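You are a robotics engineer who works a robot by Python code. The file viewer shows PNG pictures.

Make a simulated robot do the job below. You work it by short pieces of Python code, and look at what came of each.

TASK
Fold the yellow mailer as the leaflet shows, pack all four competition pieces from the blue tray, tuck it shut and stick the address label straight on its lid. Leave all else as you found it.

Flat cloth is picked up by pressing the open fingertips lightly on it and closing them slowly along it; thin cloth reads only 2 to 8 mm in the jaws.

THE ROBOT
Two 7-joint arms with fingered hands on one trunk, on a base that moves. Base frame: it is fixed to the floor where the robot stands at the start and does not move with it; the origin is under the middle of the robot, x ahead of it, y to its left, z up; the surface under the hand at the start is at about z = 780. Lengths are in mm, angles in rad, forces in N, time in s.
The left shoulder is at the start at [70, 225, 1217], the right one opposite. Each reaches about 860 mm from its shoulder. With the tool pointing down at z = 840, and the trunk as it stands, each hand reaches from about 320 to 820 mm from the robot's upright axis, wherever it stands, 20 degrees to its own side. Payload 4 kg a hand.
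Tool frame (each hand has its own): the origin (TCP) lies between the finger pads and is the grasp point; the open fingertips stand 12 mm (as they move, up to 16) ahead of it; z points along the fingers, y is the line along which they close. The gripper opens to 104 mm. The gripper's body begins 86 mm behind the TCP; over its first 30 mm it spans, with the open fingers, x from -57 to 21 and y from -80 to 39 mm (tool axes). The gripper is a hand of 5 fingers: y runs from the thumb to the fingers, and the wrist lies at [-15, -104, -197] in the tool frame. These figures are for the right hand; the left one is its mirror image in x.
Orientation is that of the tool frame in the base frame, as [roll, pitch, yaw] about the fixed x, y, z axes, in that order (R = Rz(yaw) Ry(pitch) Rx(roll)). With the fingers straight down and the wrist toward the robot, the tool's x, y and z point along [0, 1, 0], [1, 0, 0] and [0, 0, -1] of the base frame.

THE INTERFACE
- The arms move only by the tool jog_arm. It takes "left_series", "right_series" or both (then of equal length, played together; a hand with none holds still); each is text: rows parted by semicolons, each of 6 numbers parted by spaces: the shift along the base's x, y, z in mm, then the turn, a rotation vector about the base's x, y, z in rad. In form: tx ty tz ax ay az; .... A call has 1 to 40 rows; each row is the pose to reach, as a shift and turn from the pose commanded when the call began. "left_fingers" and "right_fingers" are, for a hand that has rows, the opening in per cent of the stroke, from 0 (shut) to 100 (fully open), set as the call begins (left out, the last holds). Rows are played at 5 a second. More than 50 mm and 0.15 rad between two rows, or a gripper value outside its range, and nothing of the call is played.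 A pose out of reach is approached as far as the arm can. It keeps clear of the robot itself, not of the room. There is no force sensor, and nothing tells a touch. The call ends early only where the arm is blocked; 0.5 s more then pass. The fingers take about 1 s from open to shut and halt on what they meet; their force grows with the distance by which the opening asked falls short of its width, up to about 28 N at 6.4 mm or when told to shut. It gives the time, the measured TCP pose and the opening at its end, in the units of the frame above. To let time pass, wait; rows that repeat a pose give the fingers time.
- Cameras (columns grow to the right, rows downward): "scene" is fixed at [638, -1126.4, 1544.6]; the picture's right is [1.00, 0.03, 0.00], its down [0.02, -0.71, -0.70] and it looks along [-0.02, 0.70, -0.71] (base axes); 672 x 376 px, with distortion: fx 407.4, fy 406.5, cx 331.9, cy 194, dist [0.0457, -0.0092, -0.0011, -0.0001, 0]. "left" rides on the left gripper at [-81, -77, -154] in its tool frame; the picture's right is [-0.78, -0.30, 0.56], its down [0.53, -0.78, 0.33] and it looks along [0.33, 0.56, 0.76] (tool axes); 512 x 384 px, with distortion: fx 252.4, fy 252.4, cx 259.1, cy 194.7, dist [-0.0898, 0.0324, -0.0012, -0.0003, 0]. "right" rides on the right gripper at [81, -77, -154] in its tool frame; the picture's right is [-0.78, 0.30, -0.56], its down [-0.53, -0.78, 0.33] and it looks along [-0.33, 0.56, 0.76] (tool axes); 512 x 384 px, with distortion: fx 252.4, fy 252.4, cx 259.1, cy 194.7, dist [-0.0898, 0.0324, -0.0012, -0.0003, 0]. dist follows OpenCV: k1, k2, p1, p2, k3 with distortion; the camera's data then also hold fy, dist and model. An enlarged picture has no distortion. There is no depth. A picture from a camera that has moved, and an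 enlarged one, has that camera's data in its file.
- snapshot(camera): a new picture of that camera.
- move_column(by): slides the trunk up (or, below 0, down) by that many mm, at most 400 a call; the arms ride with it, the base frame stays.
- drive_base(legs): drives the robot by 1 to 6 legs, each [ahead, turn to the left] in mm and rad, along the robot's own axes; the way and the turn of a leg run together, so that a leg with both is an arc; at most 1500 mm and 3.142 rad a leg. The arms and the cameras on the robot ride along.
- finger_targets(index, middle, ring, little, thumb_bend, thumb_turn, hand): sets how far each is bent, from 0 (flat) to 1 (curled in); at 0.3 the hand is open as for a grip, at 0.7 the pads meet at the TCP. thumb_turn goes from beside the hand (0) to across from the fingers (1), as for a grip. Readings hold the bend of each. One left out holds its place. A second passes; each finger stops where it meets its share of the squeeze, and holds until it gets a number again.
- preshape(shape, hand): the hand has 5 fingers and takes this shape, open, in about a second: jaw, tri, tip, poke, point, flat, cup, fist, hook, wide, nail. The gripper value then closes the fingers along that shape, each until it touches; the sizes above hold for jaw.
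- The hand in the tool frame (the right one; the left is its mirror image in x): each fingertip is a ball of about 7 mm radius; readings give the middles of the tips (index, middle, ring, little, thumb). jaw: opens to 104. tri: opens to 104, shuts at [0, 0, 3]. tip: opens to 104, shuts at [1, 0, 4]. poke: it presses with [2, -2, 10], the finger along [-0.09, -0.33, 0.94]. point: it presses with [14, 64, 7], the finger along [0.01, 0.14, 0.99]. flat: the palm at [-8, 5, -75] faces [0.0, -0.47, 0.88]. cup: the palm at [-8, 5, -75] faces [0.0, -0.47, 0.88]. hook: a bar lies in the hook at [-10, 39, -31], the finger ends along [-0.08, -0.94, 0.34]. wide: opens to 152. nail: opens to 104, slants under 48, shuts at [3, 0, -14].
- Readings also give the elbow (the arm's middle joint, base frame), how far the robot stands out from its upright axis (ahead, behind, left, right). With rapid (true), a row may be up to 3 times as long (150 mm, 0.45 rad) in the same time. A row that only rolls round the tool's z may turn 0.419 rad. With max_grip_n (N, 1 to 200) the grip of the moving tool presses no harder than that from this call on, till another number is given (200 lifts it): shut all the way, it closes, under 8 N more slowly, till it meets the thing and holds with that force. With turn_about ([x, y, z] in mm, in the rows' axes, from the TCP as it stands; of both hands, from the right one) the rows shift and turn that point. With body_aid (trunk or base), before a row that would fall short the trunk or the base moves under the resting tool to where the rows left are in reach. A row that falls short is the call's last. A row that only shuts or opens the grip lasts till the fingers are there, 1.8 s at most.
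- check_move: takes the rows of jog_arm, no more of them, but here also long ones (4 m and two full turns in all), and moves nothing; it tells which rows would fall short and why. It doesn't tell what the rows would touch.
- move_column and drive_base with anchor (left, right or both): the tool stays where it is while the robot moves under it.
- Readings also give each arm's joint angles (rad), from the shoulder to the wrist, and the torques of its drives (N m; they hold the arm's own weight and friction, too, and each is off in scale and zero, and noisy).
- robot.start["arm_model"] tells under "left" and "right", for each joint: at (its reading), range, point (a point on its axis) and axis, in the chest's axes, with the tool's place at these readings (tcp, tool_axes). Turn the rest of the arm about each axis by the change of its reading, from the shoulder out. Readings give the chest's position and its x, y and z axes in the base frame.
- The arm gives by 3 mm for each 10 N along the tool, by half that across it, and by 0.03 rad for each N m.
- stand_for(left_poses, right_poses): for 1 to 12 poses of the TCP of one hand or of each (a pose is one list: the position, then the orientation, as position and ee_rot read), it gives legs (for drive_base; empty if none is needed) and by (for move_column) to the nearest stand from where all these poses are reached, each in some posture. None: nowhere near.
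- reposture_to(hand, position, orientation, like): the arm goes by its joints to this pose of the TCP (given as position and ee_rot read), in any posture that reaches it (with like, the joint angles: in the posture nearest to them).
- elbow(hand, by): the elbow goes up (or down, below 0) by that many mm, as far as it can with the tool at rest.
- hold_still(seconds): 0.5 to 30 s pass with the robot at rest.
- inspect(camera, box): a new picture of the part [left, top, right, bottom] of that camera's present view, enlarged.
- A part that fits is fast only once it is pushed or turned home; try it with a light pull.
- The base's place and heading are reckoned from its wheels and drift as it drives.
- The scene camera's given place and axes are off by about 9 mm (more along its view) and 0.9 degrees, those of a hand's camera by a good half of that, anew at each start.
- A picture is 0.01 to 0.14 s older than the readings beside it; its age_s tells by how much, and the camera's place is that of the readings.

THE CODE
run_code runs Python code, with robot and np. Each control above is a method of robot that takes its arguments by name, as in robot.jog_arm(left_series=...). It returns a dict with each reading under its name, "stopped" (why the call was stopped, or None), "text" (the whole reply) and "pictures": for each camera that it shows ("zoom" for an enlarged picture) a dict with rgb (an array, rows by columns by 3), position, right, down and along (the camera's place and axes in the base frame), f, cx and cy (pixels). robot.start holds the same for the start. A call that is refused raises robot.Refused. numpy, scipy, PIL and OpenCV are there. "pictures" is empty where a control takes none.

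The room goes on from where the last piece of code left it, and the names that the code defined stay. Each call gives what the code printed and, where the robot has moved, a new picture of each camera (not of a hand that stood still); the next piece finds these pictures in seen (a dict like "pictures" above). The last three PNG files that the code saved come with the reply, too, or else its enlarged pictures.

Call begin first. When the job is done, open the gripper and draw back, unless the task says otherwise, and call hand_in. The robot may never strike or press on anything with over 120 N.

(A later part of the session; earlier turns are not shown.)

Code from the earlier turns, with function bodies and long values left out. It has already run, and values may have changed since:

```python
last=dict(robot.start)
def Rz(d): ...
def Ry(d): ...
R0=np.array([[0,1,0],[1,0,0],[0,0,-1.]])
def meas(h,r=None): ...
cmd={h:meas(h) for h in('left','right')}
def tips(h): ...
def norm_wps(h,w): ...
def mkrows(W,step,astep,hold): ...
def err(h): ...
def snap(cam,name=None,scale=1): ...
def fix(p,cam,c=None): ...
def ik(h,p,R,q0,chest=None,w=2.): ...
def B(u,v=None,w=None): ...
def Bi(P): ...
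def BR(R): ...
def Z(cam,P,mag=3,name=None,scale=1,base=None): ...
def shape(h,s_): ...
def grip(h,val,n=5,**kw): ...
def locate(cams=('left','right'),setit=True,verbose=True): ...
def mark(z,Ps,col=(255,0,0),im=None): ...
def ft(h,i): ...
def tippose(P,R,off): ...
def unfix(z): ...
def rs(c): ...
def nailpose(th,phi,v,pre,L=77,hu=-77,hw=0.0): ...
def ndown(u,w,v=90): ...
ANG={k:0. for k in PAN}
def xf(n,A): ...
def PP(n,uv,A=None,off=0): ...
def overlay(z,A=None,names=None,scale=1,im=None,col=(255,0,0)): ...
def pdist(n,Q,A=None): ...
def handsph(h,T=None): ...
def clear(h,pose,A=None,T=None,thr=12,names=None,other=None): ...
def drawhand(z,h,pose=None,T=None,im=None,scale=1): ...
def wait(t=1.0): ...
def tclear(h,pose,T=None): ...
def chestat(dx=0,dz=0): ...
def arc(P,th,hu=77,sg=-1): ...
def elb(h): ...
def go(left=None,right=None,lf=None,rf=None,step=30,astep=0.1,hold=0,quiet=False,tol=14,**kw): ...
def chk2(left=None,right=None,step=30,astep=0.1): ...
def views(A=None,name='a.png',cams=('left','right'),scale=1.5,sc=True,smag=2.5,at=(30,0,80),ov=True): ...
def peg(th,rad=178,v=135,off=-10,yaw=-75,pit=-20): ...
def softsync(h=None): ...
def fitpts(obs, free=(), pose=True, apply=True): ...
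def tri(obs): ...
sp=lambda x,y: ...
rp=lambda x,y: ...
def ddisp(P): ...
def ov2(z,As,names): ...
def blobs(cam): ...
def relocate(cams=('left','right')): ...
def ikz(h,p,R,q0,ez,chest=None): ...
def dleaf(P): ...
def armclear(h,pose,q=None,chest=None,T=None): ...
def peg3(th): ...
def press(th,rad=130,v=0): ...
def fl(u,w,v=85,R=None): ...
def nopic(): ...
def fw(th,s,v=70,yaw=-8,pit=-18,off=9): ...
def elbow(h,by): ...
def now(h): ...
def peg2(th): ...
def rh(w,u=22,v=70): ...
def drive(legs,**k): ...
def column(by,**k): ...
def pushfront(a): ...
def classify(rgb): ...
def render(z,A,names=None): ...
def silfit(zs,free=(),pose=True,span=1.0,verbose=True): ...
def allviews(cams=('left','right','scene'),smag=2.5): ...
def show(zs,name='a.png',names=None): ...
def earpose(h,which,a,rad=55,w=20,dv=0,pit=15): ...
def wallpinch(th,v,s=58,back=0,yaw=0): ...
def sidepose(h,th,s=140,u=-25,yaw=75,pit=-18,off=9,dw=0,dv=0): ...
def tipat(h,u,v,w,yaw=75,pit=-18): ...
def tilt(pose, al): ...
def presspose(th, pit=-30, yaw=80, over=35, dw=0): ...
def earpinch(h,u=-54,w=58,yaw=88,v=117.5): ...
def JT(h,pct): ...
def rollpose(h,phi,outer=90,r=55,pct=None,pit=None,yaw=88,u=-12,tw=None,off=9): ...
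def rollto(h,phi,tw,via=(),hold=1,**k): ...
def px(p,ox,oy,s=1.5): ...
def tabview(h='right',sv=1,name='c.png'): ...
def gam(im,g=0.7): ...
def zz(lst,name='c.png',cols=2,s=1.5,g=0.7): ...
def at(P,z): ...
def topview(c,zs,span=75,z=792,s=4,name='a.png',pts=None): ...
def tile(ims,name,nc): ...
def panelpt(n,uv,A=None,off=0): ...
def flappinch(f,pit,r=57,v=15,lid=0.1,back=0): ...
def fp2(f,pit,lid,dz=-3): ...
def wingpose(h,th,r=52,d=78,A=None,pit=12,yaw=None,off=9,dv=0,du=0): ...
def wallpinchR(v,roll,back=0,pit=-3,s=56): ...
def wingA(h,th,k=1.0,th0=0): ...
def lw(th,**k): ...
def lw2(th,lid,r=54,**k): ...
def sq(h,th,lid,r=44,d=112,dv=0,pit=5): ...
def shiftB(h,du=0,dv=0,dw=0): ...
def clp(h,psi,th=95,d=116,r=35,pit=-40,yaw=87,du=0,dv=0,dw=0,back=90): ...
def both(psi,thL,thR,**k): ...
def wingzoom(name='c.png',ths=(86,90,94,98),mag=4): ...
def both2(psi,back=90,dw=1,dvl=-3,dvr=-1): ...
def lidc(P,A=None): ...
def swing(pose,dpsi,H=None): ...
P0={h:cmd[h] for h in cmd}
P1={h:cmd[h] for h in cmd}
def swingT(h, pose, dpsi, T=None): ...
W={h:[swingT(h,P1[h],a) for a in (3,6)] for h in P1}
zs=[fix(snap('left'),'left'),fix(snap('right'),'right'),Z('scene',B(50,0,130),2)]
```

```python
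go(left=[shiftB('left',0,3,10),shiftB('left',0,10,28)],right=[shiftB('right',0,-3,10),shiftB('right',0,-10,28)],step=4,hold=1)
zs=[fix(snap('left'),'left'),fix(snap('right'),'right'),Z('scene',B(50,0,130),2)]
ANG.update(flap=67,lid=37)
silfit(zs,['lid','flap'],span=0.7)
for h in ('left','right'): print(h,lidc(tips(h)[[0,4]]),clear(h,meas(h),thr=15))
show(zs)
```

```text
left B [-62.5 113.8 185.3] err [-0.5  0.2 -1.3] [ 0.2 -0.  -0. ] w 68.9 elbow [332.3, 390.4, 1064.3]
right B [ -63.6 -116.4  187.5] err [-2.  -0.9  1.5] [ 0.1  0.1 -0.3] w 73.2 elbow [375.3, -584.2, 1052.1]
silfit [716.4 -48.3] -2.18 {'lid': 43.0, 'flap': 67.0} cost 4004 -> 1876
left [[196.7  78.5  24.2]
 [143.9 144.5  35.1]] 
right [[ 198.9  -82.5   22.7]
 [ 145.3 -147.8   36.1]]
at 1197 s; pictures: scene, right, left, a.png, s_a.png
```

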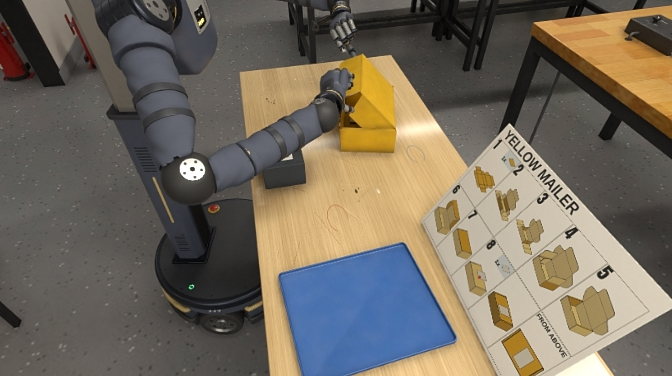

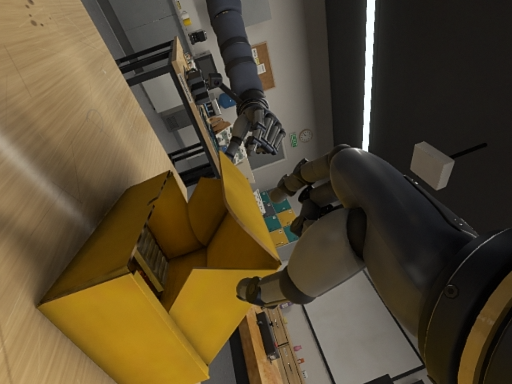

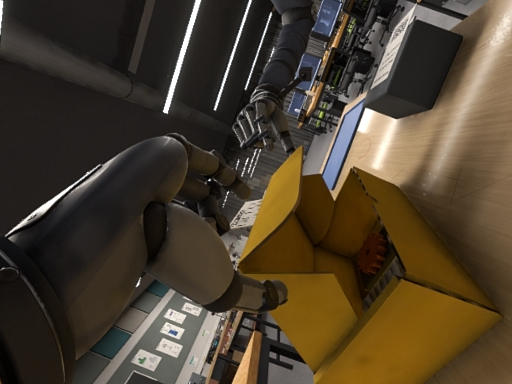

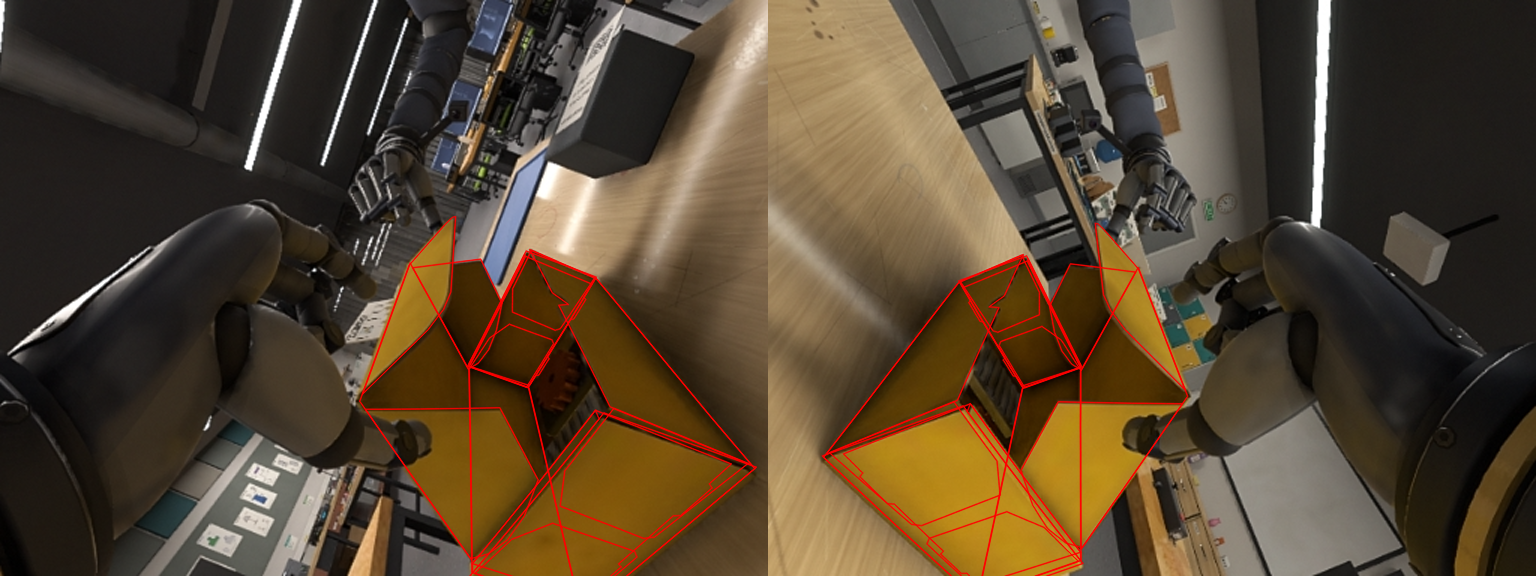

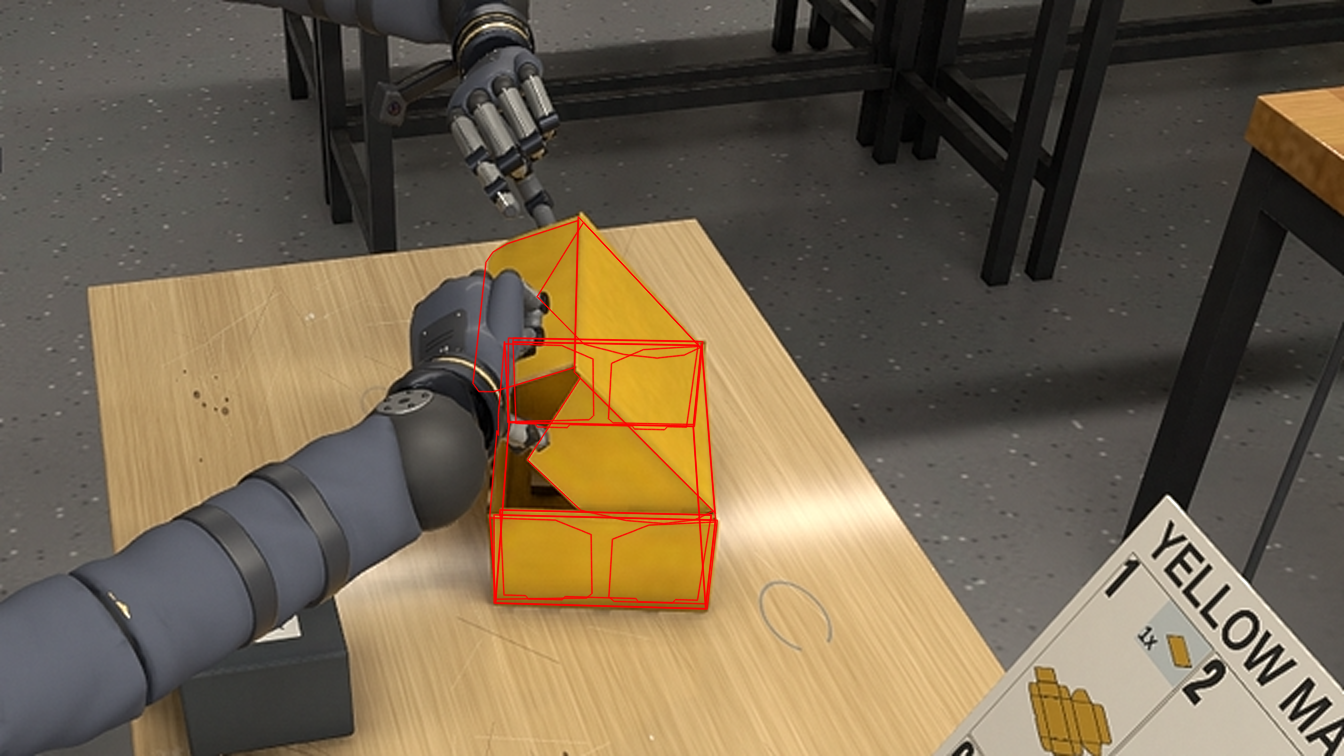

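```python
ANG.update(lid=42,flap=67,wingL=88,wingR=88)
TL=JT('left',50); print(TL, np.linalg.norm(TL[0]-TL[4]))
def fp(psi,phi,r=42,v=-25,rel=40,off=9,T=None):
    T=TL if T is None else T
    P=PP('flap',np.array([305+r,v],float),{'lid':psi,'flap':phi},-off)
    return tippose(B(P),BR(Ry(rel-psi)@R0),T[4])
path=[(42,67),(45,80),(48,93),(50,105),(56,105),(62,105),(68,105)]
for ps,ph in path:
    L=fp(ps,ph); A={'lid':ps,'flap':ph}
    print(ps,ph,Bi(L[0]),lidc(L[0]+TL[[0,1,2]]@L[1].T,A)[:,[0,2]].ravel(),clear('left',L,A,TL,thr=10),'|',armclear('left',L,T=TL))
TR0=JT('right',0)
def backstop(yaw,pit,rol,v=-45,w=50,gap=0.5,T=None):
    T=TR0 if T is None else T
    R=BR(Ry(rol)@Rz(yaw)@Ry(pit)@R0); p=B(110,v,w)
    C,r,nm=handsph('right',T)
    for it in range(6):
        Q=Bi(p+C@R.T); d=pdist('back',Q)[0]-r; i=np.argmin(d); p=p-BR(np.eye(3))@np.array([d[i]-gap,0,0])
    return (p,R),nm[i]
for yaw in (60,75,90):
  for pit in (-15,-30):
    for rol in (0,15):
        Rp,n=backstop(yaw,pit,rol)
        print(yaw,pit,rol,Bi(Rp[0]),n,clear('right',Rp,{'lid':68},TR0,thr=10,other=(fp(68,105),TL)),'|',clear('right',Rp,{'lid':50},TR0,thr=0,other=(fp(50,105),TL)),'|',armclear('right',Rp,T=TR0))
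```

```text
[[ -6.   32.6   3.5]
 [ 10.8  33.    4. ]
 [ 27.5  33.5   0.2]
 [ 42.   32.5 -15. ]
 [ -0.  -33.8   2.4]] 66.72939756958696
42 67 [-32.3 -25.  188.9] [131.1 -15.1 130.5 -15.  133.1 -17.8] lid:middle2 6- | flap:thumb2 -0- | ik 0 q4 1.99 q6 1.79 elbow [377.  34. 938.] disp: hand 201 fore 205 leaf 391
45 80 [-35.2 -25.  173.7] [122.6 -10.4 122.  -10.3 124.5 -13.1] lid:middle2 1- | flap:thumb2 -1- | ik 0 q4 2.02 q6 1.71 elbow [360.  49. 927.] disp: hand 192 fore 209 leaf 391
48 93 [-34.8 -25.  159.5] [113.2  -7.8 112.6  -7.7 115.2 -10.5] lid:middle2 -1- | flap:thumb2 -1- | ik 0 q4 2.03 q6 1.62 elbow [347.  66. 918.] disp: hand 184 fore 211 leaf 390
50 105 [-30.9 -25.  149.4] [104.3  -7.3 103.7  -7.2 106.2 -10. ] lid:middle2 -2- | flap:thumb2 -0- | ik 0 q4 2.02 q6 1.55 elbow [341.  78. 915.] disp: hand 181 fore 209 leaf 387
56 105 [-37.7 -25.  137.7] [104.3  -7.3 103.7  -7.2 106.2 -10. ] lid:middle2 -2- | flap:thumb2 -1- | ik 0 q4 2.06 q6 1.46 elbow [340. 135. 912.] disp: hand 169 fore 206 leaf 389
62 105 [-43.2 -25.  125.4] [104.3  -7.3 103.7  -7.2 106.2 -10. ] lid:middle2 -2- | flap:thumb2 -0- | ik 0 q4 2.08 q6 1.34 elbow [320. 158. 909.] disp: hand 146 fore 185 leaf 391
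68 105 [-47.4 -25.  112.6] [104.3  -7.3 103.7  -7.2 106.2 -10. ] front:thumb2 8+ | lid:middle2 -2- | flap:thumb2 -1- | ik 0 q4 2.06 q6 1.14 elbow [275. 146. 899.] disp: hand 118 fore 163 leaf 393
60 -15 0 [100.7 -45.   50. ] thumb1 back:thumb1 1- | lid:thumb1 1- | lid:cam -16- | flap:cam -15- | wingR:cam -12+ | ik 0 q4 1.17 q6 -0.63 elbow [ 505. -424. 1035.] disp: hand 170 fore 122 leaf 211
60 -15 15 [ 93.2 -45.   50. ] thumb1 back:thumb1 1- | lid:thumb1 0- |  | ik 0 q4 0.97 q6 -0.71 elbow [ 539. -410. 1083.] disp: hand 213 fore 165 leaf 189
60 -30 0 [114.4 -45.   50. ] thumb0 back:thumb0 0- | lid:thumb0 0- | wingR:cam 6- | wingR:cam -3- | ik 0 q4 1.10 q6 -0.30 elbow [ 507. -444. 1048.] disp: hand 144 fore 116 leaf 180
60 -30 15 [ 99.6 -45.   50. ] thumb0 back:thumb0 1- | lid:thumb0 1- |  | ik 0 q4 1.04 q6 -0.47 elbow [ 520. -438. 1064.] disp: hand 175 fore 137 leaf 172
75 -15 0 [ 94.5 -45.   50. ] thumb1 back:thumb1 1- | lid:thumb1 1- |  | ik 0 q4 0.99 q6 -0.70 elbow [ 531. -418. 1071.] disp: hand 175 fore 153 leaf 182
75 -15 15 [ 90.7 -45.   50. ] index2 back:index2 0- | lid:thumb1 4- |  | ik 0 q4 0.67 q6 -0.97 elbow [ 546. -371. 1081.] disp: hand 217 fore 163 leaf 158
75 -30 0 [102.5 -45.   50. ] thumb0 back:thumb0 1- | lid:thumb0 1- | wingR:thumb0 9+ |  | ik 0 q4 0.89 q6 -0.73 elbow [ 509. -416. 1036.] disp: hand 150 fore 117 leaf 146
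75 -30 15 [ 91.3 -45.   50. ] thumb0 back:thumb0 1- | lid:thumb0 1- | wingR:thumb0 9+ |  | ik 0 q4 0.74 q6 -0.89 elbow [ 523. -397. 1049.] disp: hand 179 fore 128 leaf 134
90 -15 0 [ 93.9 -45.   50. ] index1 back:index1 1- | lid:index1 1- |  | ik 0 q4 0.67 q6 -1.02 elbow [ 544. -371. 1077.] disp: hand 193 fore 159 leaf 157
90 -15 15 [ 92.8 -45.   50. ] index2 back:index2 1- | lid:index1 7- |  | ik 14 q4 0.13 q6 -1.31 elbow [ 556. -292. 1104.] disp: hand 233 fore 181 leaf 139
90 -30 0 [ 93.9 -45.   50. ] index1 back:index1 1- | lid:index1 1- |  | ik 0 q4 0.49 q6 -1.14 elbow [ 534. -360. 1057.] disp: hand 169 fore 132 leaf 119
90 -30 15 [ 92.3 -45.   50. ] index2 back:index2 1- | lid:index1 6- |  | ik 15 q4 0.13 q6 -1.33 elbow [ 548. -311. 1083.] disp: hand 200 fore 152 leaf 107
at 1197 s; pictures: none, as the robot has not moved
```

```python
print([j['range'] for j in robot.start['arm_model']['left']['joints']] if 'joints' in robot.start['arm_model']['left'] else robot.start['arm_model']['left'])
Lo=(B(-50,200,250),BR(Rz(-55)@Ry(-25)@R0)); Ro=(B(0,-215,235),BR(Ry(5)@Rz(75)@Ry(-20)@R0))
W={'left':[shiftB('left',0,50,20),Lo],'right':[shiftB('right',0,-50,20),Ro]}
print(chk2(**W))
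go(**W,step=20,astep=0.08)
shape('left','jaw'); shape('right','jaw')
go(left=[cmd['left']],right=[cmd['right']],lf=44,rf=0,hold=3)
TL=np.array(last['left_fingertips']); TR0=np.array(last['right_fingertips']); print(TL,TR0)
def fp(psi,phi,r=42,v=-25,rel=30,off=9,yaw=-12,T=None):
    T=TL if T is None else T
    P=PP('flap',np.array([305+r,v],float),{'lid':psi,'flap':phi},-off)
    return tippose(B(P),BR(Rz(yaw)@Ry(rel-psi)@R0),T[4])
for ps,ph in path:
    L=fp(ps,ph); A={'lid':ps,'flap':ph}
    print(ps,ph,Bi(L[0]),lidc(L[0]+TL[[0,1,2]]@L[1].T,A).ravel(),clear('left',L,A,TL,thr=10),'|',armclear('left',L,T=TL))
for w in (50,60):
    Rp,n=backstop(72,-15,15,w=w)
    print(Bi(Rp[0]),n,clear('right',Rp,{'lid':68},TR0,thr=10,other=(fp(68,105),TL)),'|',clear('right',Rp,{'lid':42},TR0,thr=20,other=(fp(50,105),TL)),'|',armclear('right',Rp,T=TR0))
```

```text
{'at': [0.9444, 0.12043, -0.79325, 1.58842, 0.29723, -1.71252, 0.79954], 'range': [[-1.15192, 2.96706], [-0.40143, 2.56563], [-2.56563, 2.56563], [0.03491, 2.51327], [-2.86234, 2.86234], [-2.00713, 2.00713], [-3.00197, 3.00197]], 'point': [[69.8, 155.2, 0.1], [69.8, 225.2, 0.0], [149.4, 237.1, -57.6], [344.9, 250.7, -181.6], [407.4, 182.5, -140.6], [505.7, 32.9, -29.2], [538.8, 32.9, -73.1]], 'axis': [[0.0, -1.0, 0.0001], [0.586, 0.0001, 0.8103], [-0.8044, -0.1201, 0.5818], [-0.3493, -0.6966, -0.6267], [-0.4663, 0.7094, -0.5286], [-0.572, -0.6975, -0.4316], [-0.6022, -0.0002, 0.7983]], 'slides': [False, False, False, False, False, False, False], 'tcp': [610.2, 17.9, -226.4], 'tool_axes': [[-0.0007, 1.0, -0.0003], [1.0, 0.0007, 0.0005], [0.0005, -0.0003, -1.0]]}
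every row is in reach
left B [-51.4 200.2 248.3] err [-1.4  0.2 -1.7] [-0.1 -0.1 -0. ] w 68.9 elbow [305.1, 434.9, 1172.1]
right B [   1.3 -215.1  235.1] err [ 1.3 -0.2  0.1] [ 0.  -0.4 -0.1] w 73.2 elbow [431.3, -599.7, 1148.7]
left B [-51.1 200.1 248.2] err [-1.1  0.1 -1.8] [-0.1 -0.1 -0.1] w 46.2 elbow [305.1, 434.9, 1172.1]
right B [   1.6 -215.1  235. ] err [ 1.6 -0.2  0. ] [ 0.  -0.4  0.1] w 10.0 elbow [431.3, -599.7, 1148.7]
[[ -5.7  30.7   4.9]
 [ 11.2  29.4   3.5]
 [ 28.4  31.    0.3]
 [ 43.1  31.6 -13.6]
 [  0.5 -29.7   2.4]] [[  5.9  36.    3.7]
 [-11.4   2.7   3.9]
 [-28.    4.4  -0.1]
 [-42.2   6.9 -11.8]
 [  0.6  -3.5   2.3]]
42 67 [-38.2 -31.4 193.8] [144.1 -43.5 -14.  143.6 -26.6 -16.2 143.1 -10.  -21.8] lid:index2 5- | flap:thumb2 -0- | ik 0 q4 2.12 q6 -1.57 elbow [ 449.  230. 1000.] disp: hand 201 fore 278 leaf 388
45 80 [-41.3 -31.3 178.4] [135.6 -43.3  -9.4 135.  -26.5 -11.5 134.4  -9.8 -17. ] lid:index2 0- | flap:thumb2 -1- | ik 104 q4 2.17 q6 1.00 elbow [ 524.  271. 1284.] disp: hand 191 fore 268 leaf 388
48 93 [-41.1 -31.2 163.9] [126.3 -43.2  -6.9 125.6 -26.3  -8.9 124.9  -9.6 -14.3] lid:index2 -2- | flap:thumb2 -1- | ik 18 q4 2.13 q6 1.35 elbow [293.  63. 906.] disp: hand 183 fore 210 leaf 386
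50 105 [-37.4 -31.1 153.6] [117.4 -43.   -6.5 116.6 -26.2  -8.4 115.8  -9.4 -13.7] lid:index2 -2- | flap:thumb2 -0- | ik 16 q4 2.12 q6 1.26 elbow [282.  66. 904.] disp: hand 180 fore 206 leaf 383
56 105 [-44.6 -30.8 141.3] [117.5 -42.6  -6.8 116.4 -25.7  -8.3 115.5  -8.9 -13.3] lid:index2 -2- | flap:thumb2 -1- | ik 9 q4 2.14 q6 1.11 elbow [275. 132. 899.] disp: hand 159 fore 200 leaf 386
62 105 [-50.4 -30.5 128.3] [117.6 -42.   -7.  116.3 -25.1  -8.3 115.1  -8.2 -12.9] lid:index2 -2- | flap:thumb2 -0- | ik 0 q4 2.13 q6 1.21 elbow [ 408.  286. 1001.] disp: hand 135 fore 189 leaf 388
68 105 [-54.8 -30.  114.8] [117.6 -41.3  -7.3 116.2 -24.4  -8.2 114.9  -7.4 -12.5] front:thumb2 8+ | lid:index2 -2- | flap:thumb2 -1- | ik 0 q4 2.09 q6 1.08 elbow [367. 282. 972.] disp: hand 112 fore 173 leaf 390
[ 89.2 -45.   50. ] thumb2 back:thumb2 1- | lid:thumb1 2- | back:thumb2 1- | lid:thumb1 2- | wingR:cam 19- | ik 0 q4 0.76 q6 -0.92 elbow [ 542. -383. 1078.] disp: hand 214 fore 160 leaf 165
[ 89.2 -45.   60. ] thumb2 back:thumb2 0- | lid:thumb1 1- | back:thumb2 0- | lid:thumb1 1- | ik 0 q4 0.80 q6 -0.92 elbow [ 543. -389. 1082.] disp: hand 220 fore 167 leaf 167
at 1209 s; pictures: scene, right, left
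```

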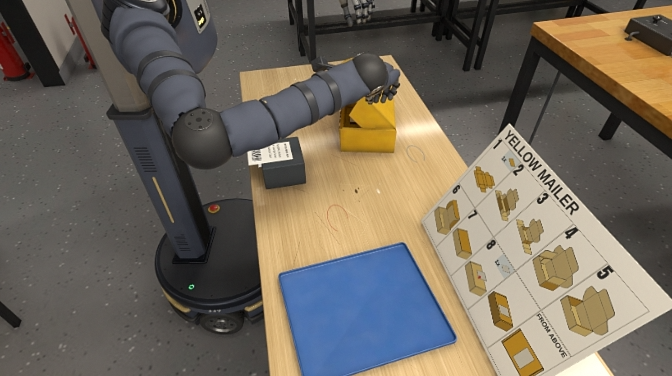

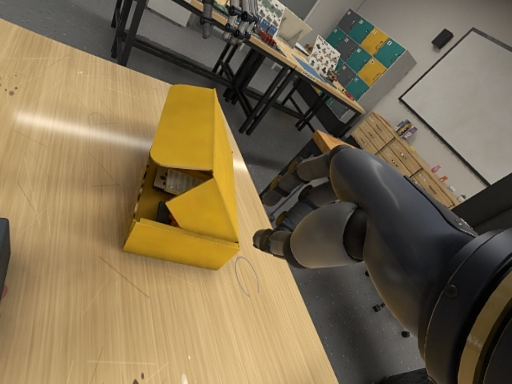

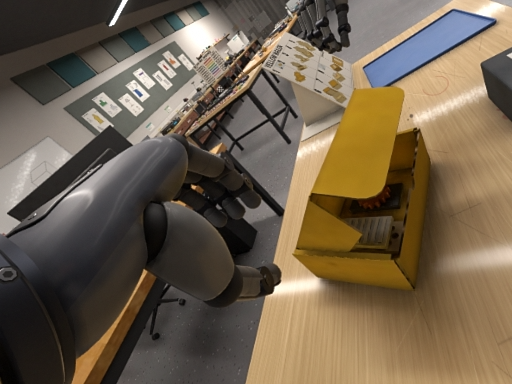

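```python
grip('right',60,4); print(last['right_fingertips'])
grip('right',0,6); print(last['right_fingertips'],last['right_bend'])
TR0=np.array(last['right_fingertips'])
zs=[fix(snap('left'),'left'),fix(snap('right'),'right'),Z('scene',B(50,0,130),2)]
silfit(zs,['lid','flap'],span=0.5); show(zs)
for yaw in (-12,-25):
    pre=fp(42,67,yaw=yaw,off=25)
    wp=[(pre[0]+[0,60,60],pre[1]),(pre[0]+[0,0,30],pre[1]),pre]+[fp(a,b,yaw=yaw) for a,b in path]
    print(yaw,chk2(left=wp))
    q=np.array(last['left_joint angles'])
    rows=mkrows({'left':norm_wps('left',wp)},20,0.08,0)['left']
    for i,rw in enumerate(rows):
        q,e=ik('left',*rw,q,None)
        if i%4==0 or i==len(rows)-1: print('  ',np.round(q,2).tolist(),round(e,1))
```

```text
[[5.9, 37.6, 4.0], [-10.8, 37.9, 4.2], [-27.9, 37.5, -0.3], [-43.0, 40.8, -12.4], [0.8, -39.9, 3.1]]
[[6.2, 5.3, 4.1], [-10.5, 1.3, 3.5], [-28.7, 3.6, 1.1], [-42.6, 6.1, -11.6], [-0.9, -0.2, 0.2]] [0.7, 0.71, 0.71, 0.71, 0.72, 1.0]
silfit [715.7 -47.5] -1.68 {'lid': 42.0, 'flap': 72.2} cost 906 -> 709
-12 every row is in reach
   [0.87, 1.32, -0.94, 1.97, 1.96, -0.62, -0.64] 0.0
   [0.93, 1.14, -0.96, 2.22, 1.03, -0.83, 0.45] 0.0
   [1.05, 0.76, -1.03, 2.27, 0.66, -1.42, 0.95] 0.0
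   [1.07, 0.52, -1.15, 2.19, 0.49, -1.59, 1.09] 0.0
   [0.99, 0.5, -1.23, 2.12, 0.36, -1.49, 1.12] 0.0
   [0.83, 0.55, -1.35, 2.14, -0.04, -1.32, 1.24] 0.0
   [0.68, 0.59, -1.44, 2.11, -0.47, -1.21, 1.41] 0.0
   [0.65, 0.59, -1.46, 2.09, -0.58, -1.19, 1.46] 0.0
-25 every row is in reach
   [0.87, 1.31, -0.94, 1.97, 1.96, -0.64, -0.66] 0.0
   [0.98, 1.11, -0.99, 2.19, 1.12, -0.82, 0.34] 0.0
   [1.1, 0.74, -1.06, 2.23, 0.76, -1.33, 0.84] 0.0
   [1.07, 0.55, -1.16, 2.16, 0.59, -1.38, 0.92] 0.0
   [0.93, 0.59, -1.23, 2.14, 0.38, -1.23, 0.95] 0.0
   [0.73, 0.64, -1.26, 2.14, -0.01, -1.01, 1.06] 0.0
   [0.49, 0.67, -1.22, 2.09, -0.49, -0.8, 1.25] 0.0
at 1219 s; pictures: scene, right, a.png, s_a.png
```

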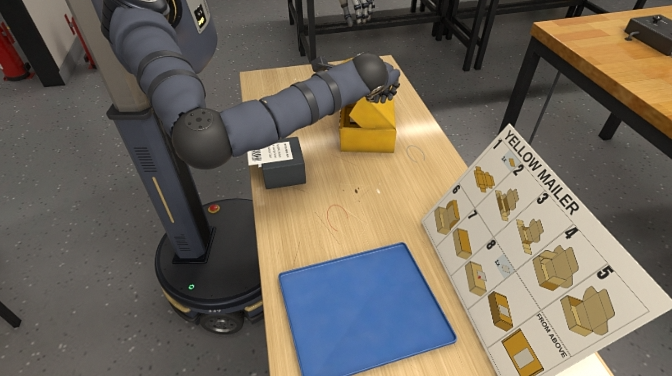

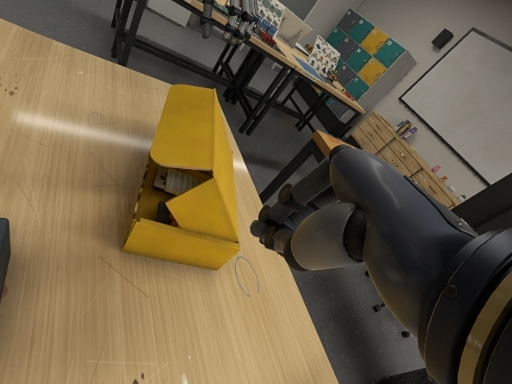

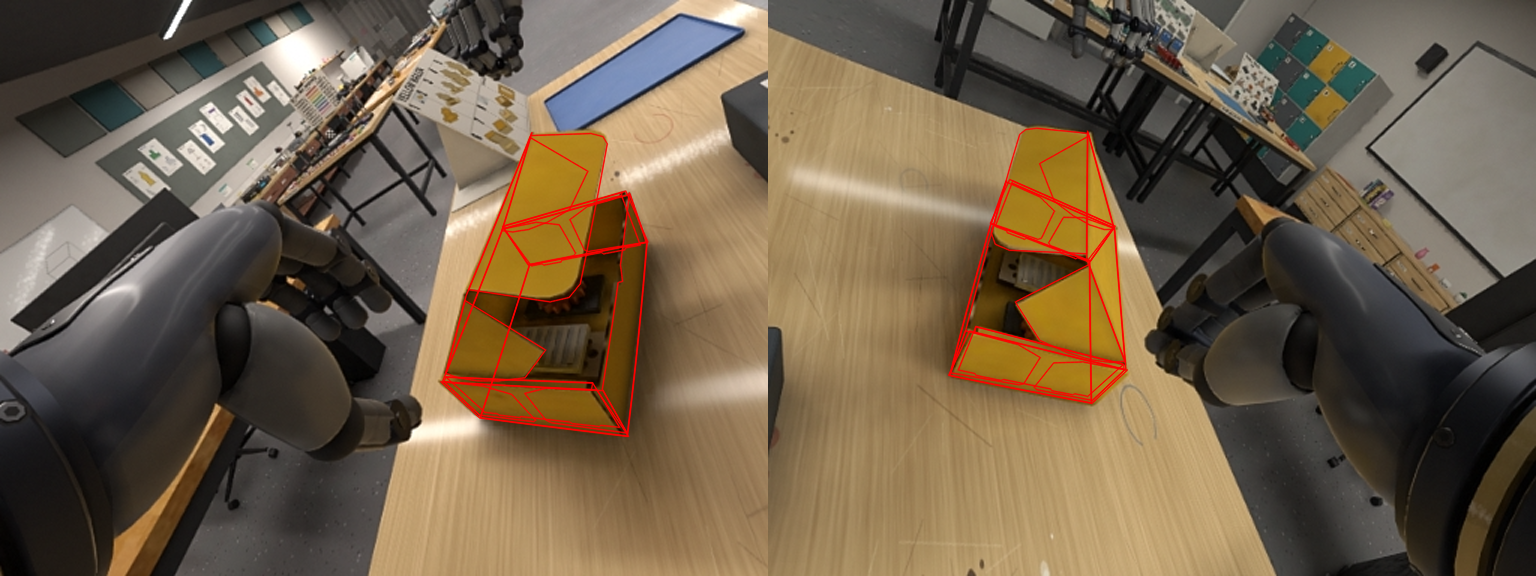

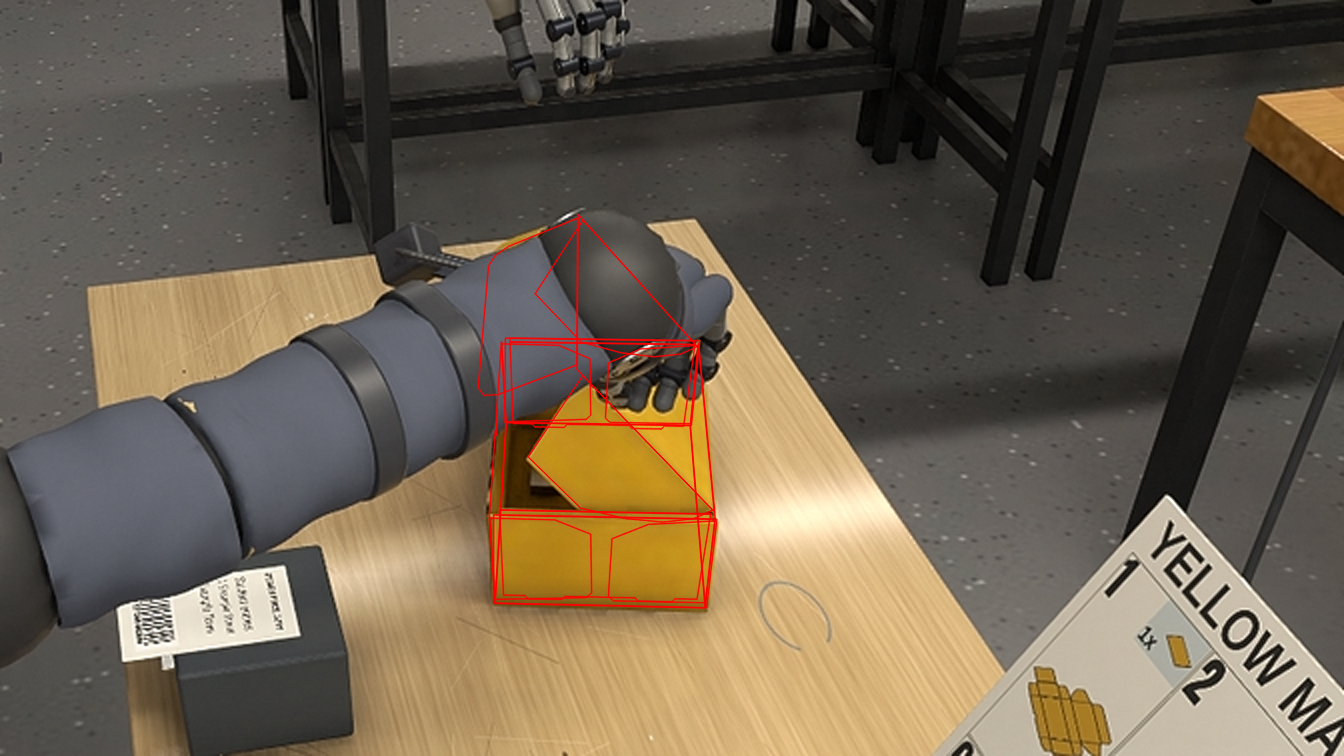

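```python
ANG.update(flap=70)
BS,n=backstop(72,-15,15,w=58,gap=1.0); print(Bi(BS[0]),n)
def off(p,du=0,dv=0,dw=0): return (p[0]+BR(np.eye(3))@np.array([du,dv,dw],float),p[1])
WR=[off(BS,5,-130,120),off(BS,12,-50,50),off(BS,10,0,0),BS]
for w in WR: print(clear('right',w,None,TR0,thr=20),'|',armclear('right',w,T=TR0))
print(chk2(right=WR))
go(right=WR[:3],step=20,astep=0.08); go(right=WR[3:],step=4)
pre=fp(42,70,yaw=-15,off=22)
WL=[(pre[0]+[0,60,60],pre[1]),(pre[0]+[0,0,30],pre[1]),pre]
for w in WL: print(clear('left',w,None,TL,thr=20,other=(BS,TR0)))
go(left=WL,step=20,astep=0.08)
zs=[fix(snap('left'),'left'),fix(snap('right'),'right'),Z('scene',B(50,0,130),2)]
show(zs)
```

```text
[ 91.5 -45.   58. ] index2
 | ik 0 q4 1.06 q6 -1.13 elbow [ 526. -493. 1136.] disp: hand 283 fore 267 leaf 135
 | ik 0 q4 0.87 q6 -1.02 elbow [ 545. -424. 1105.] disp: hand 252 fore 206 leaf 135
back:index2 11- | lid:index1 15- | ik 0 q4 0.66 q6 -0.96 elbow [ 548. -367. 1085.] disp: hand 229 fore 168 leaf 160
back:index2 1- | lid:index1 5- | ik 0 q4 0.76 q6 -0.93 elbow [ 544. -382. 1082.] disp: hand 221 fore 166 leaf 166
every row is in reach
right B [100.7 -45.9  59.3] err [-0.8 -0.9  1.3] [ 0.1 -0.   0. ] w 0.0 elbow [547.2, -372.3, 1085.4]
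right B [ 90.4 -43.4  59.4] err [-1.   1.6  1.4] [ 0.1 -0.   0. ] w 0.0 elbow [542.5, -387.6, 1082.0]


lid:index2 8- | flap:index2 8-
left B [-41.9 -32.1 202.5] err [ 1.3  0.7 -1.2] [ 0.1 -0.2 -0. ] w 46.2 elbow [490.8, 277.8, 1085.8]
at 1229 s; pictures: scene, right, left, a.png, s_a.png
```

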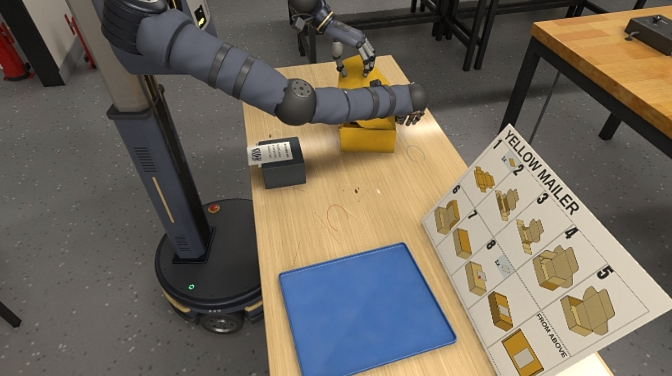

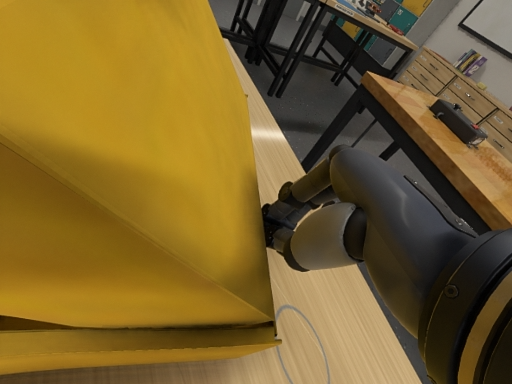

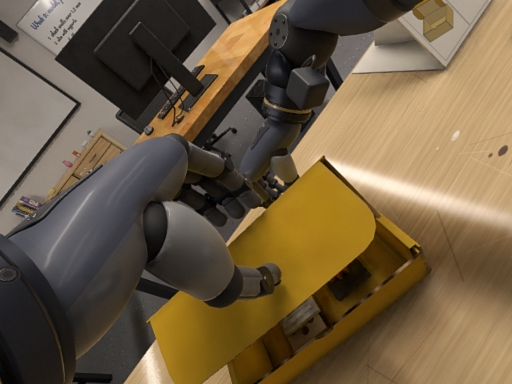

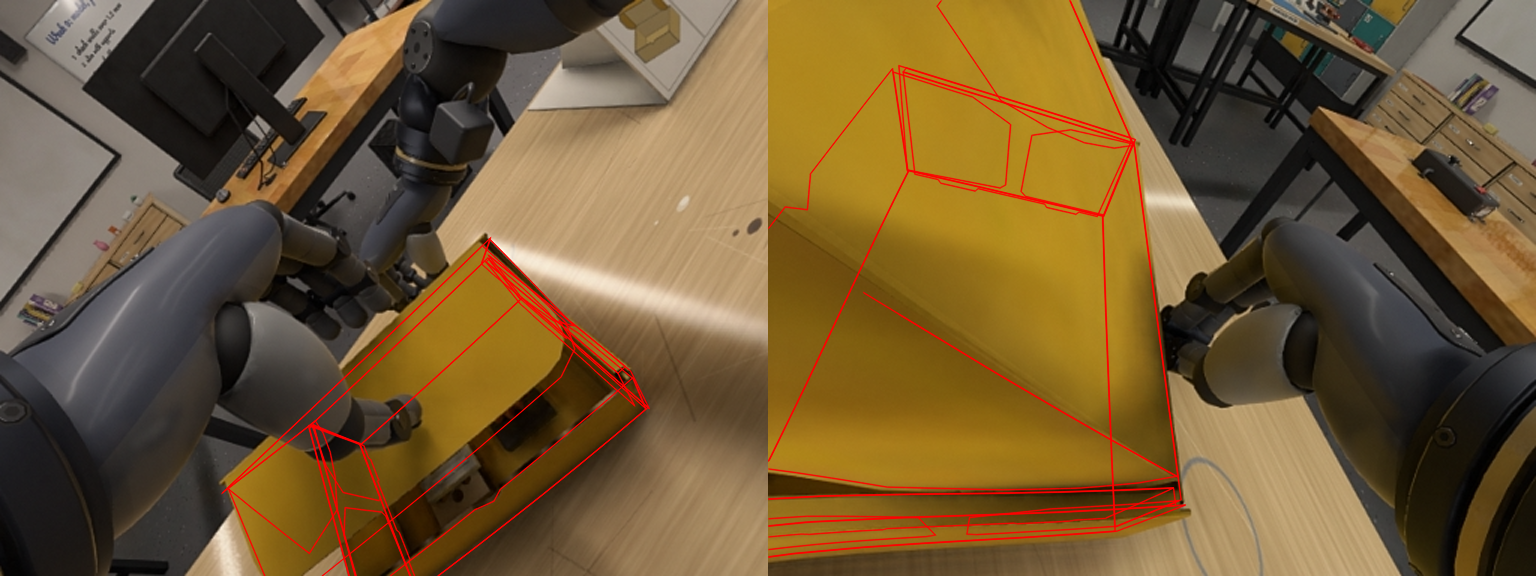

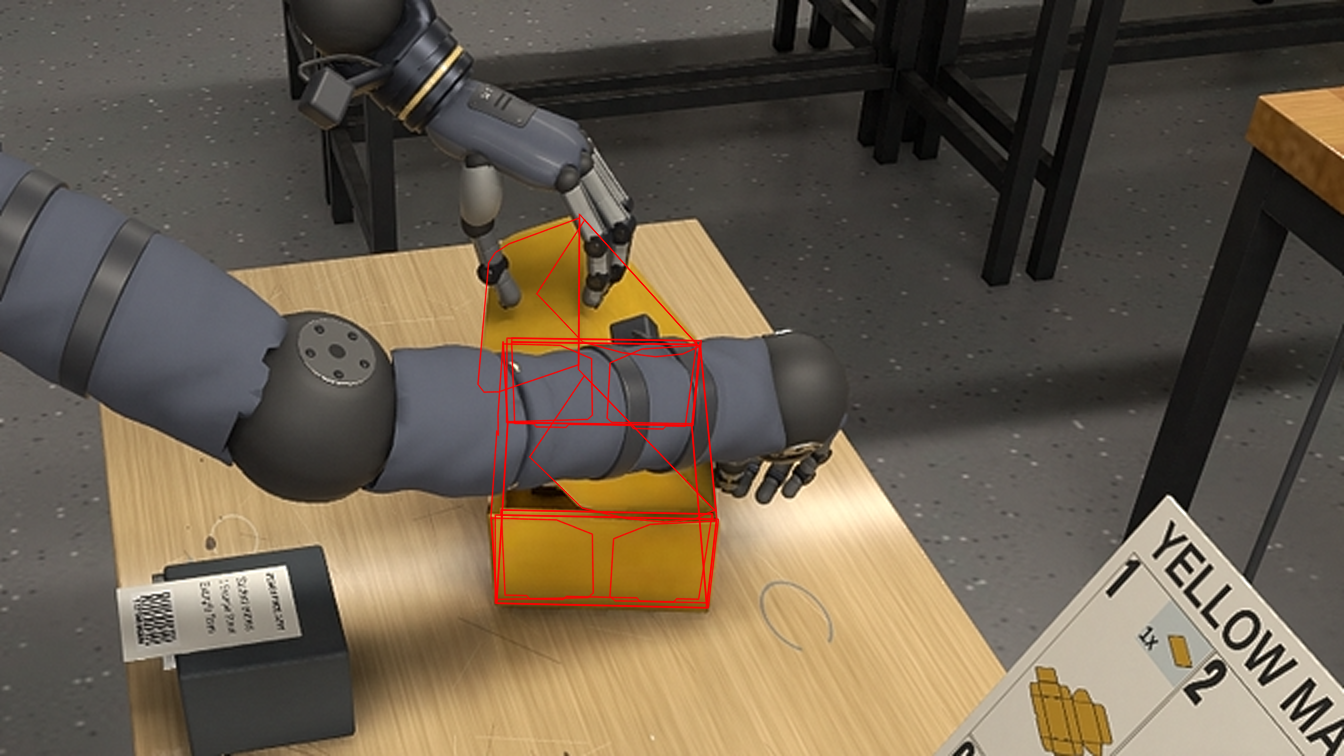

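```python
silfit(zs,[],span=0.4)
pth=[(42,70),(43.5,76),(45,82),(46.5,88),(48,94),(49.5,100),(51,106),(56,106)]
go(left=[fp(a,b,yaw=-15,v=-30) for a,b in pth],step=4,astep=0.03,hold=1)
print(last['left_fingertips'],err('right'))
ANG.update(lid=56,flap=104)
zs=[fix(snap('left'),'left'),fix(snap('right'),'right'),Z('scene',B(50,0,130),2)]
silfit(zs,['lid'],span=0.4)
print(lidc(tips('left')[[0,1,4]]))
show(zs)
zz([('left',B(-78,-70,90),2.5),('scene',B(-70,-100,100),5)],'c.png',2,1.5,0.6)
```

```text
silfit [716.4 -49. ] -2.38 {} cost 2433 -> 1762
left B [-46.  -37.  140.6] err [-1.8  0.2 -0.3] [-0.   0.2  0.1] w 46.2 elbow [445.1, 289.4, 1035.5]
[[-5.7, 30.7, 4.9], [11.2, 29.4, 3.5], [28.4, 31.0, 0.3], [42.4, 31.8, -13.0], [0.5, -29.7, 2.4]] (array([-1.3,  1.5,  1.7]), array([ 0.1, -0. ,  0. ]))
silfit [716.4 -49. ] -1.78 {'lid': 56.0} cost 2195 -> 2039
[[119.3 -50.   -4.7]
 [117.3 -33.2  -6.8]
 [148.7 -29.2  44.2]]
at 1234 s; pictures: scene, left, a.png, s_a.png, c.png
```

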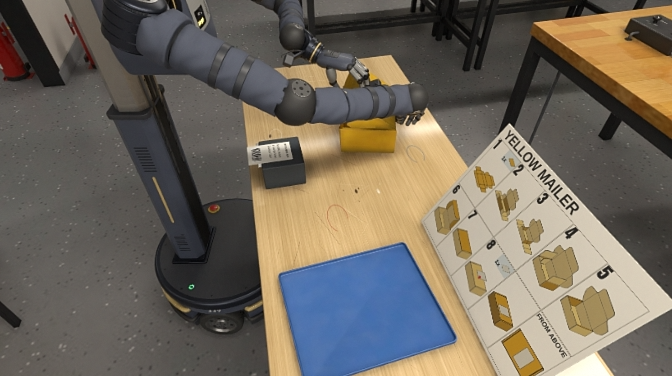

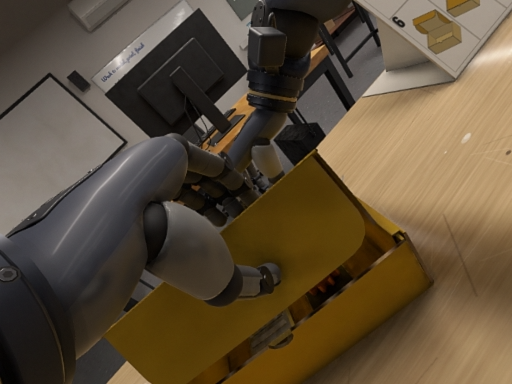

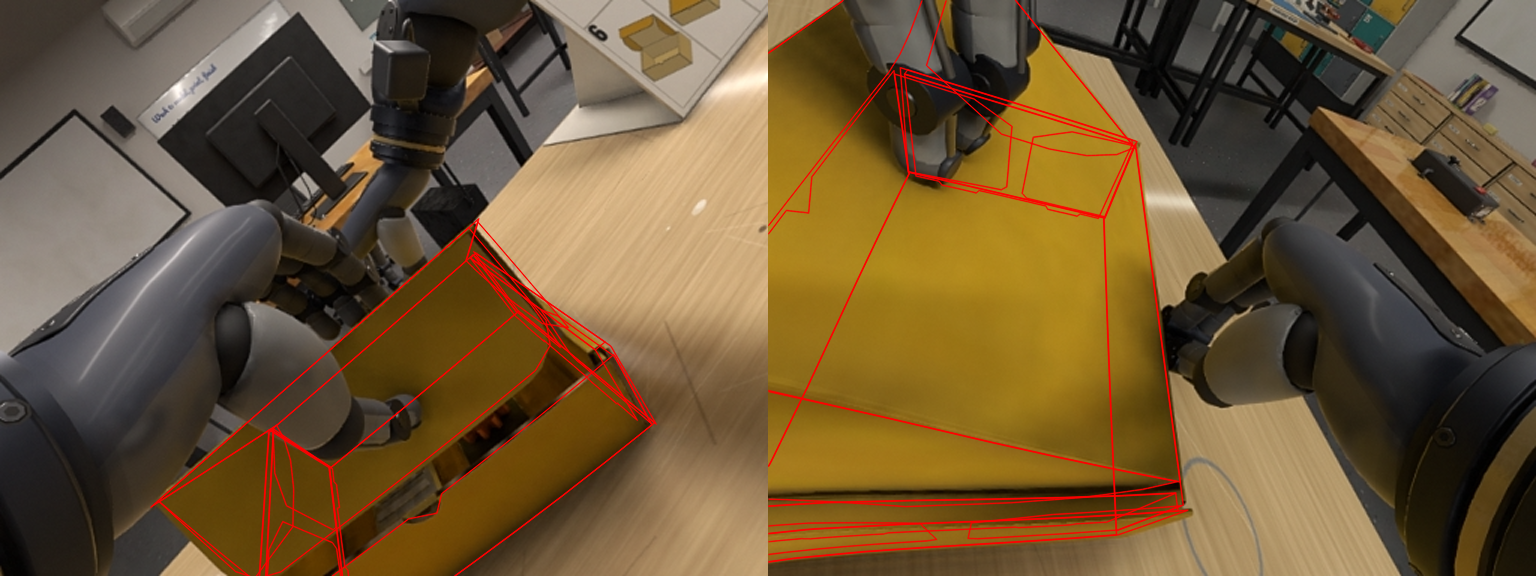

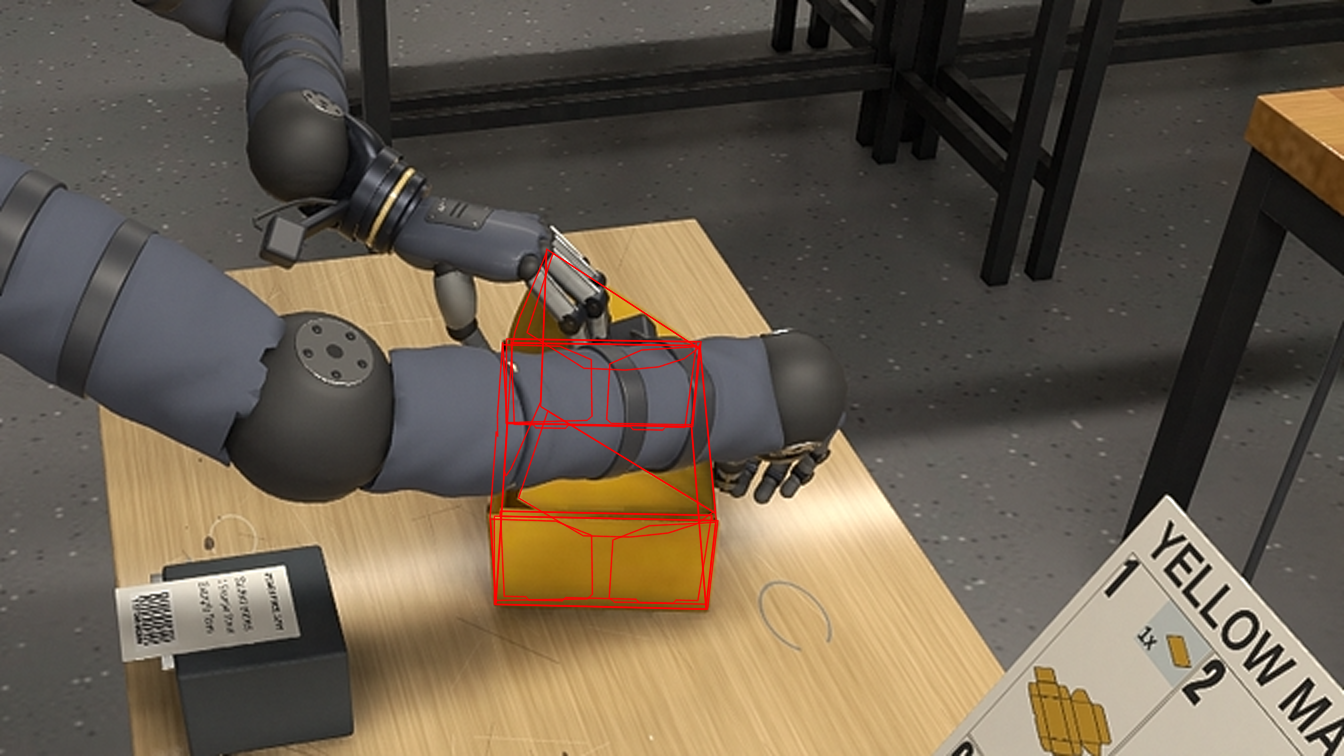

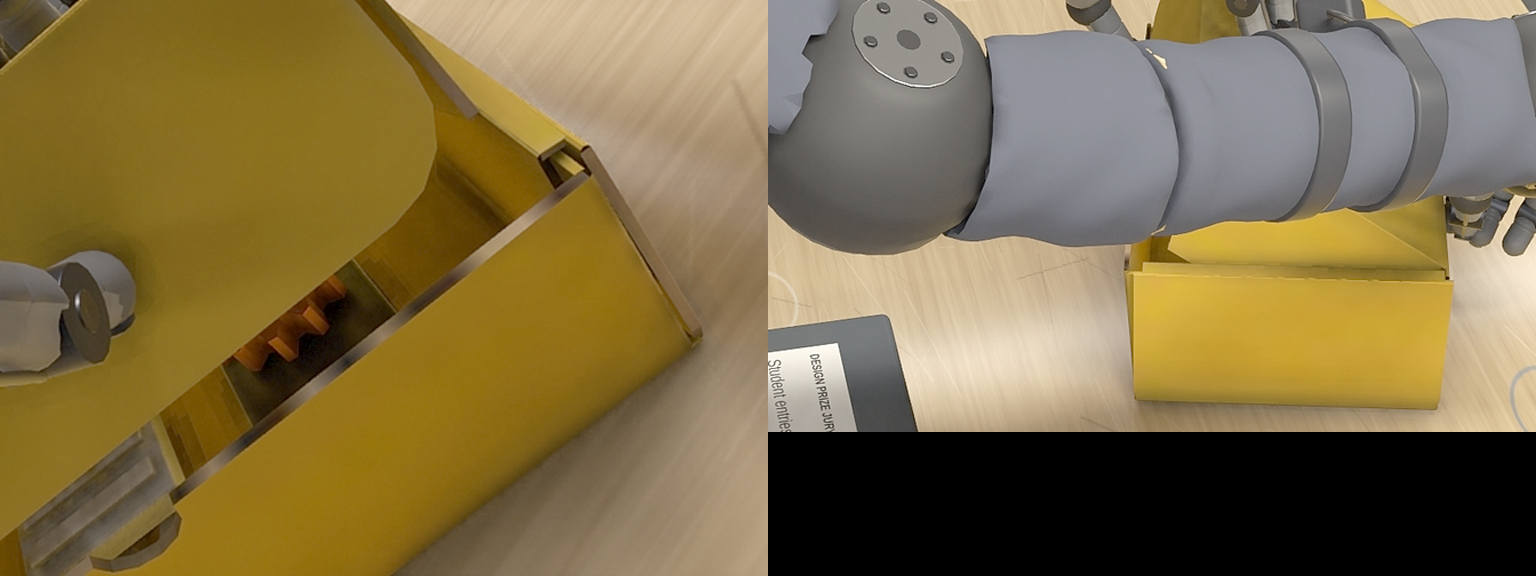

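```python
go(left=[fp(a,107,yaw=-15,v=-30) for a in (58,60.5,63)],step=3,astep=0.03,hold=1)
print(last['left_fingertips'],err('right'))
ANG.update(lid=63,flap=104)
zs=[fix(snap('left'),'left'),fix(snap('right'),'right'),Z('scene',B(50,0,130),2)]
print(lidc(tips('left')[[0,1,4]]))
show(zs)
zz([('left',B(-78,-70,85),2.5),('left',B(-78,40,75),2.5)],'c.png',2,1.5,0.6)
```

```text
left B [-51.8 -35.4 126.8] err [-1.6  1.2  1.3] [ 0.2 -0.1 -0.4] w 46.0 elbow [426.7, 289.9, 1016.5]
[[-5.7, 30.7, 4.9], [11.2, 29.4, 3.5], [28.4, 31.0, 0.3], [42.4, 31.8, -13.0], [0.3, -30.9, 2.6]] (array([-1.3,  1.5,  1.7]), array([ 0.1, -0. ,  0. ]))
[[119.1 -48.5  -7.1]
 [116.9 -31.7  -8.8]
 [148.7 -28.6  43.5]]
at 1236 s; pictures: scene, left, a.png, s_a.png, c.png
```

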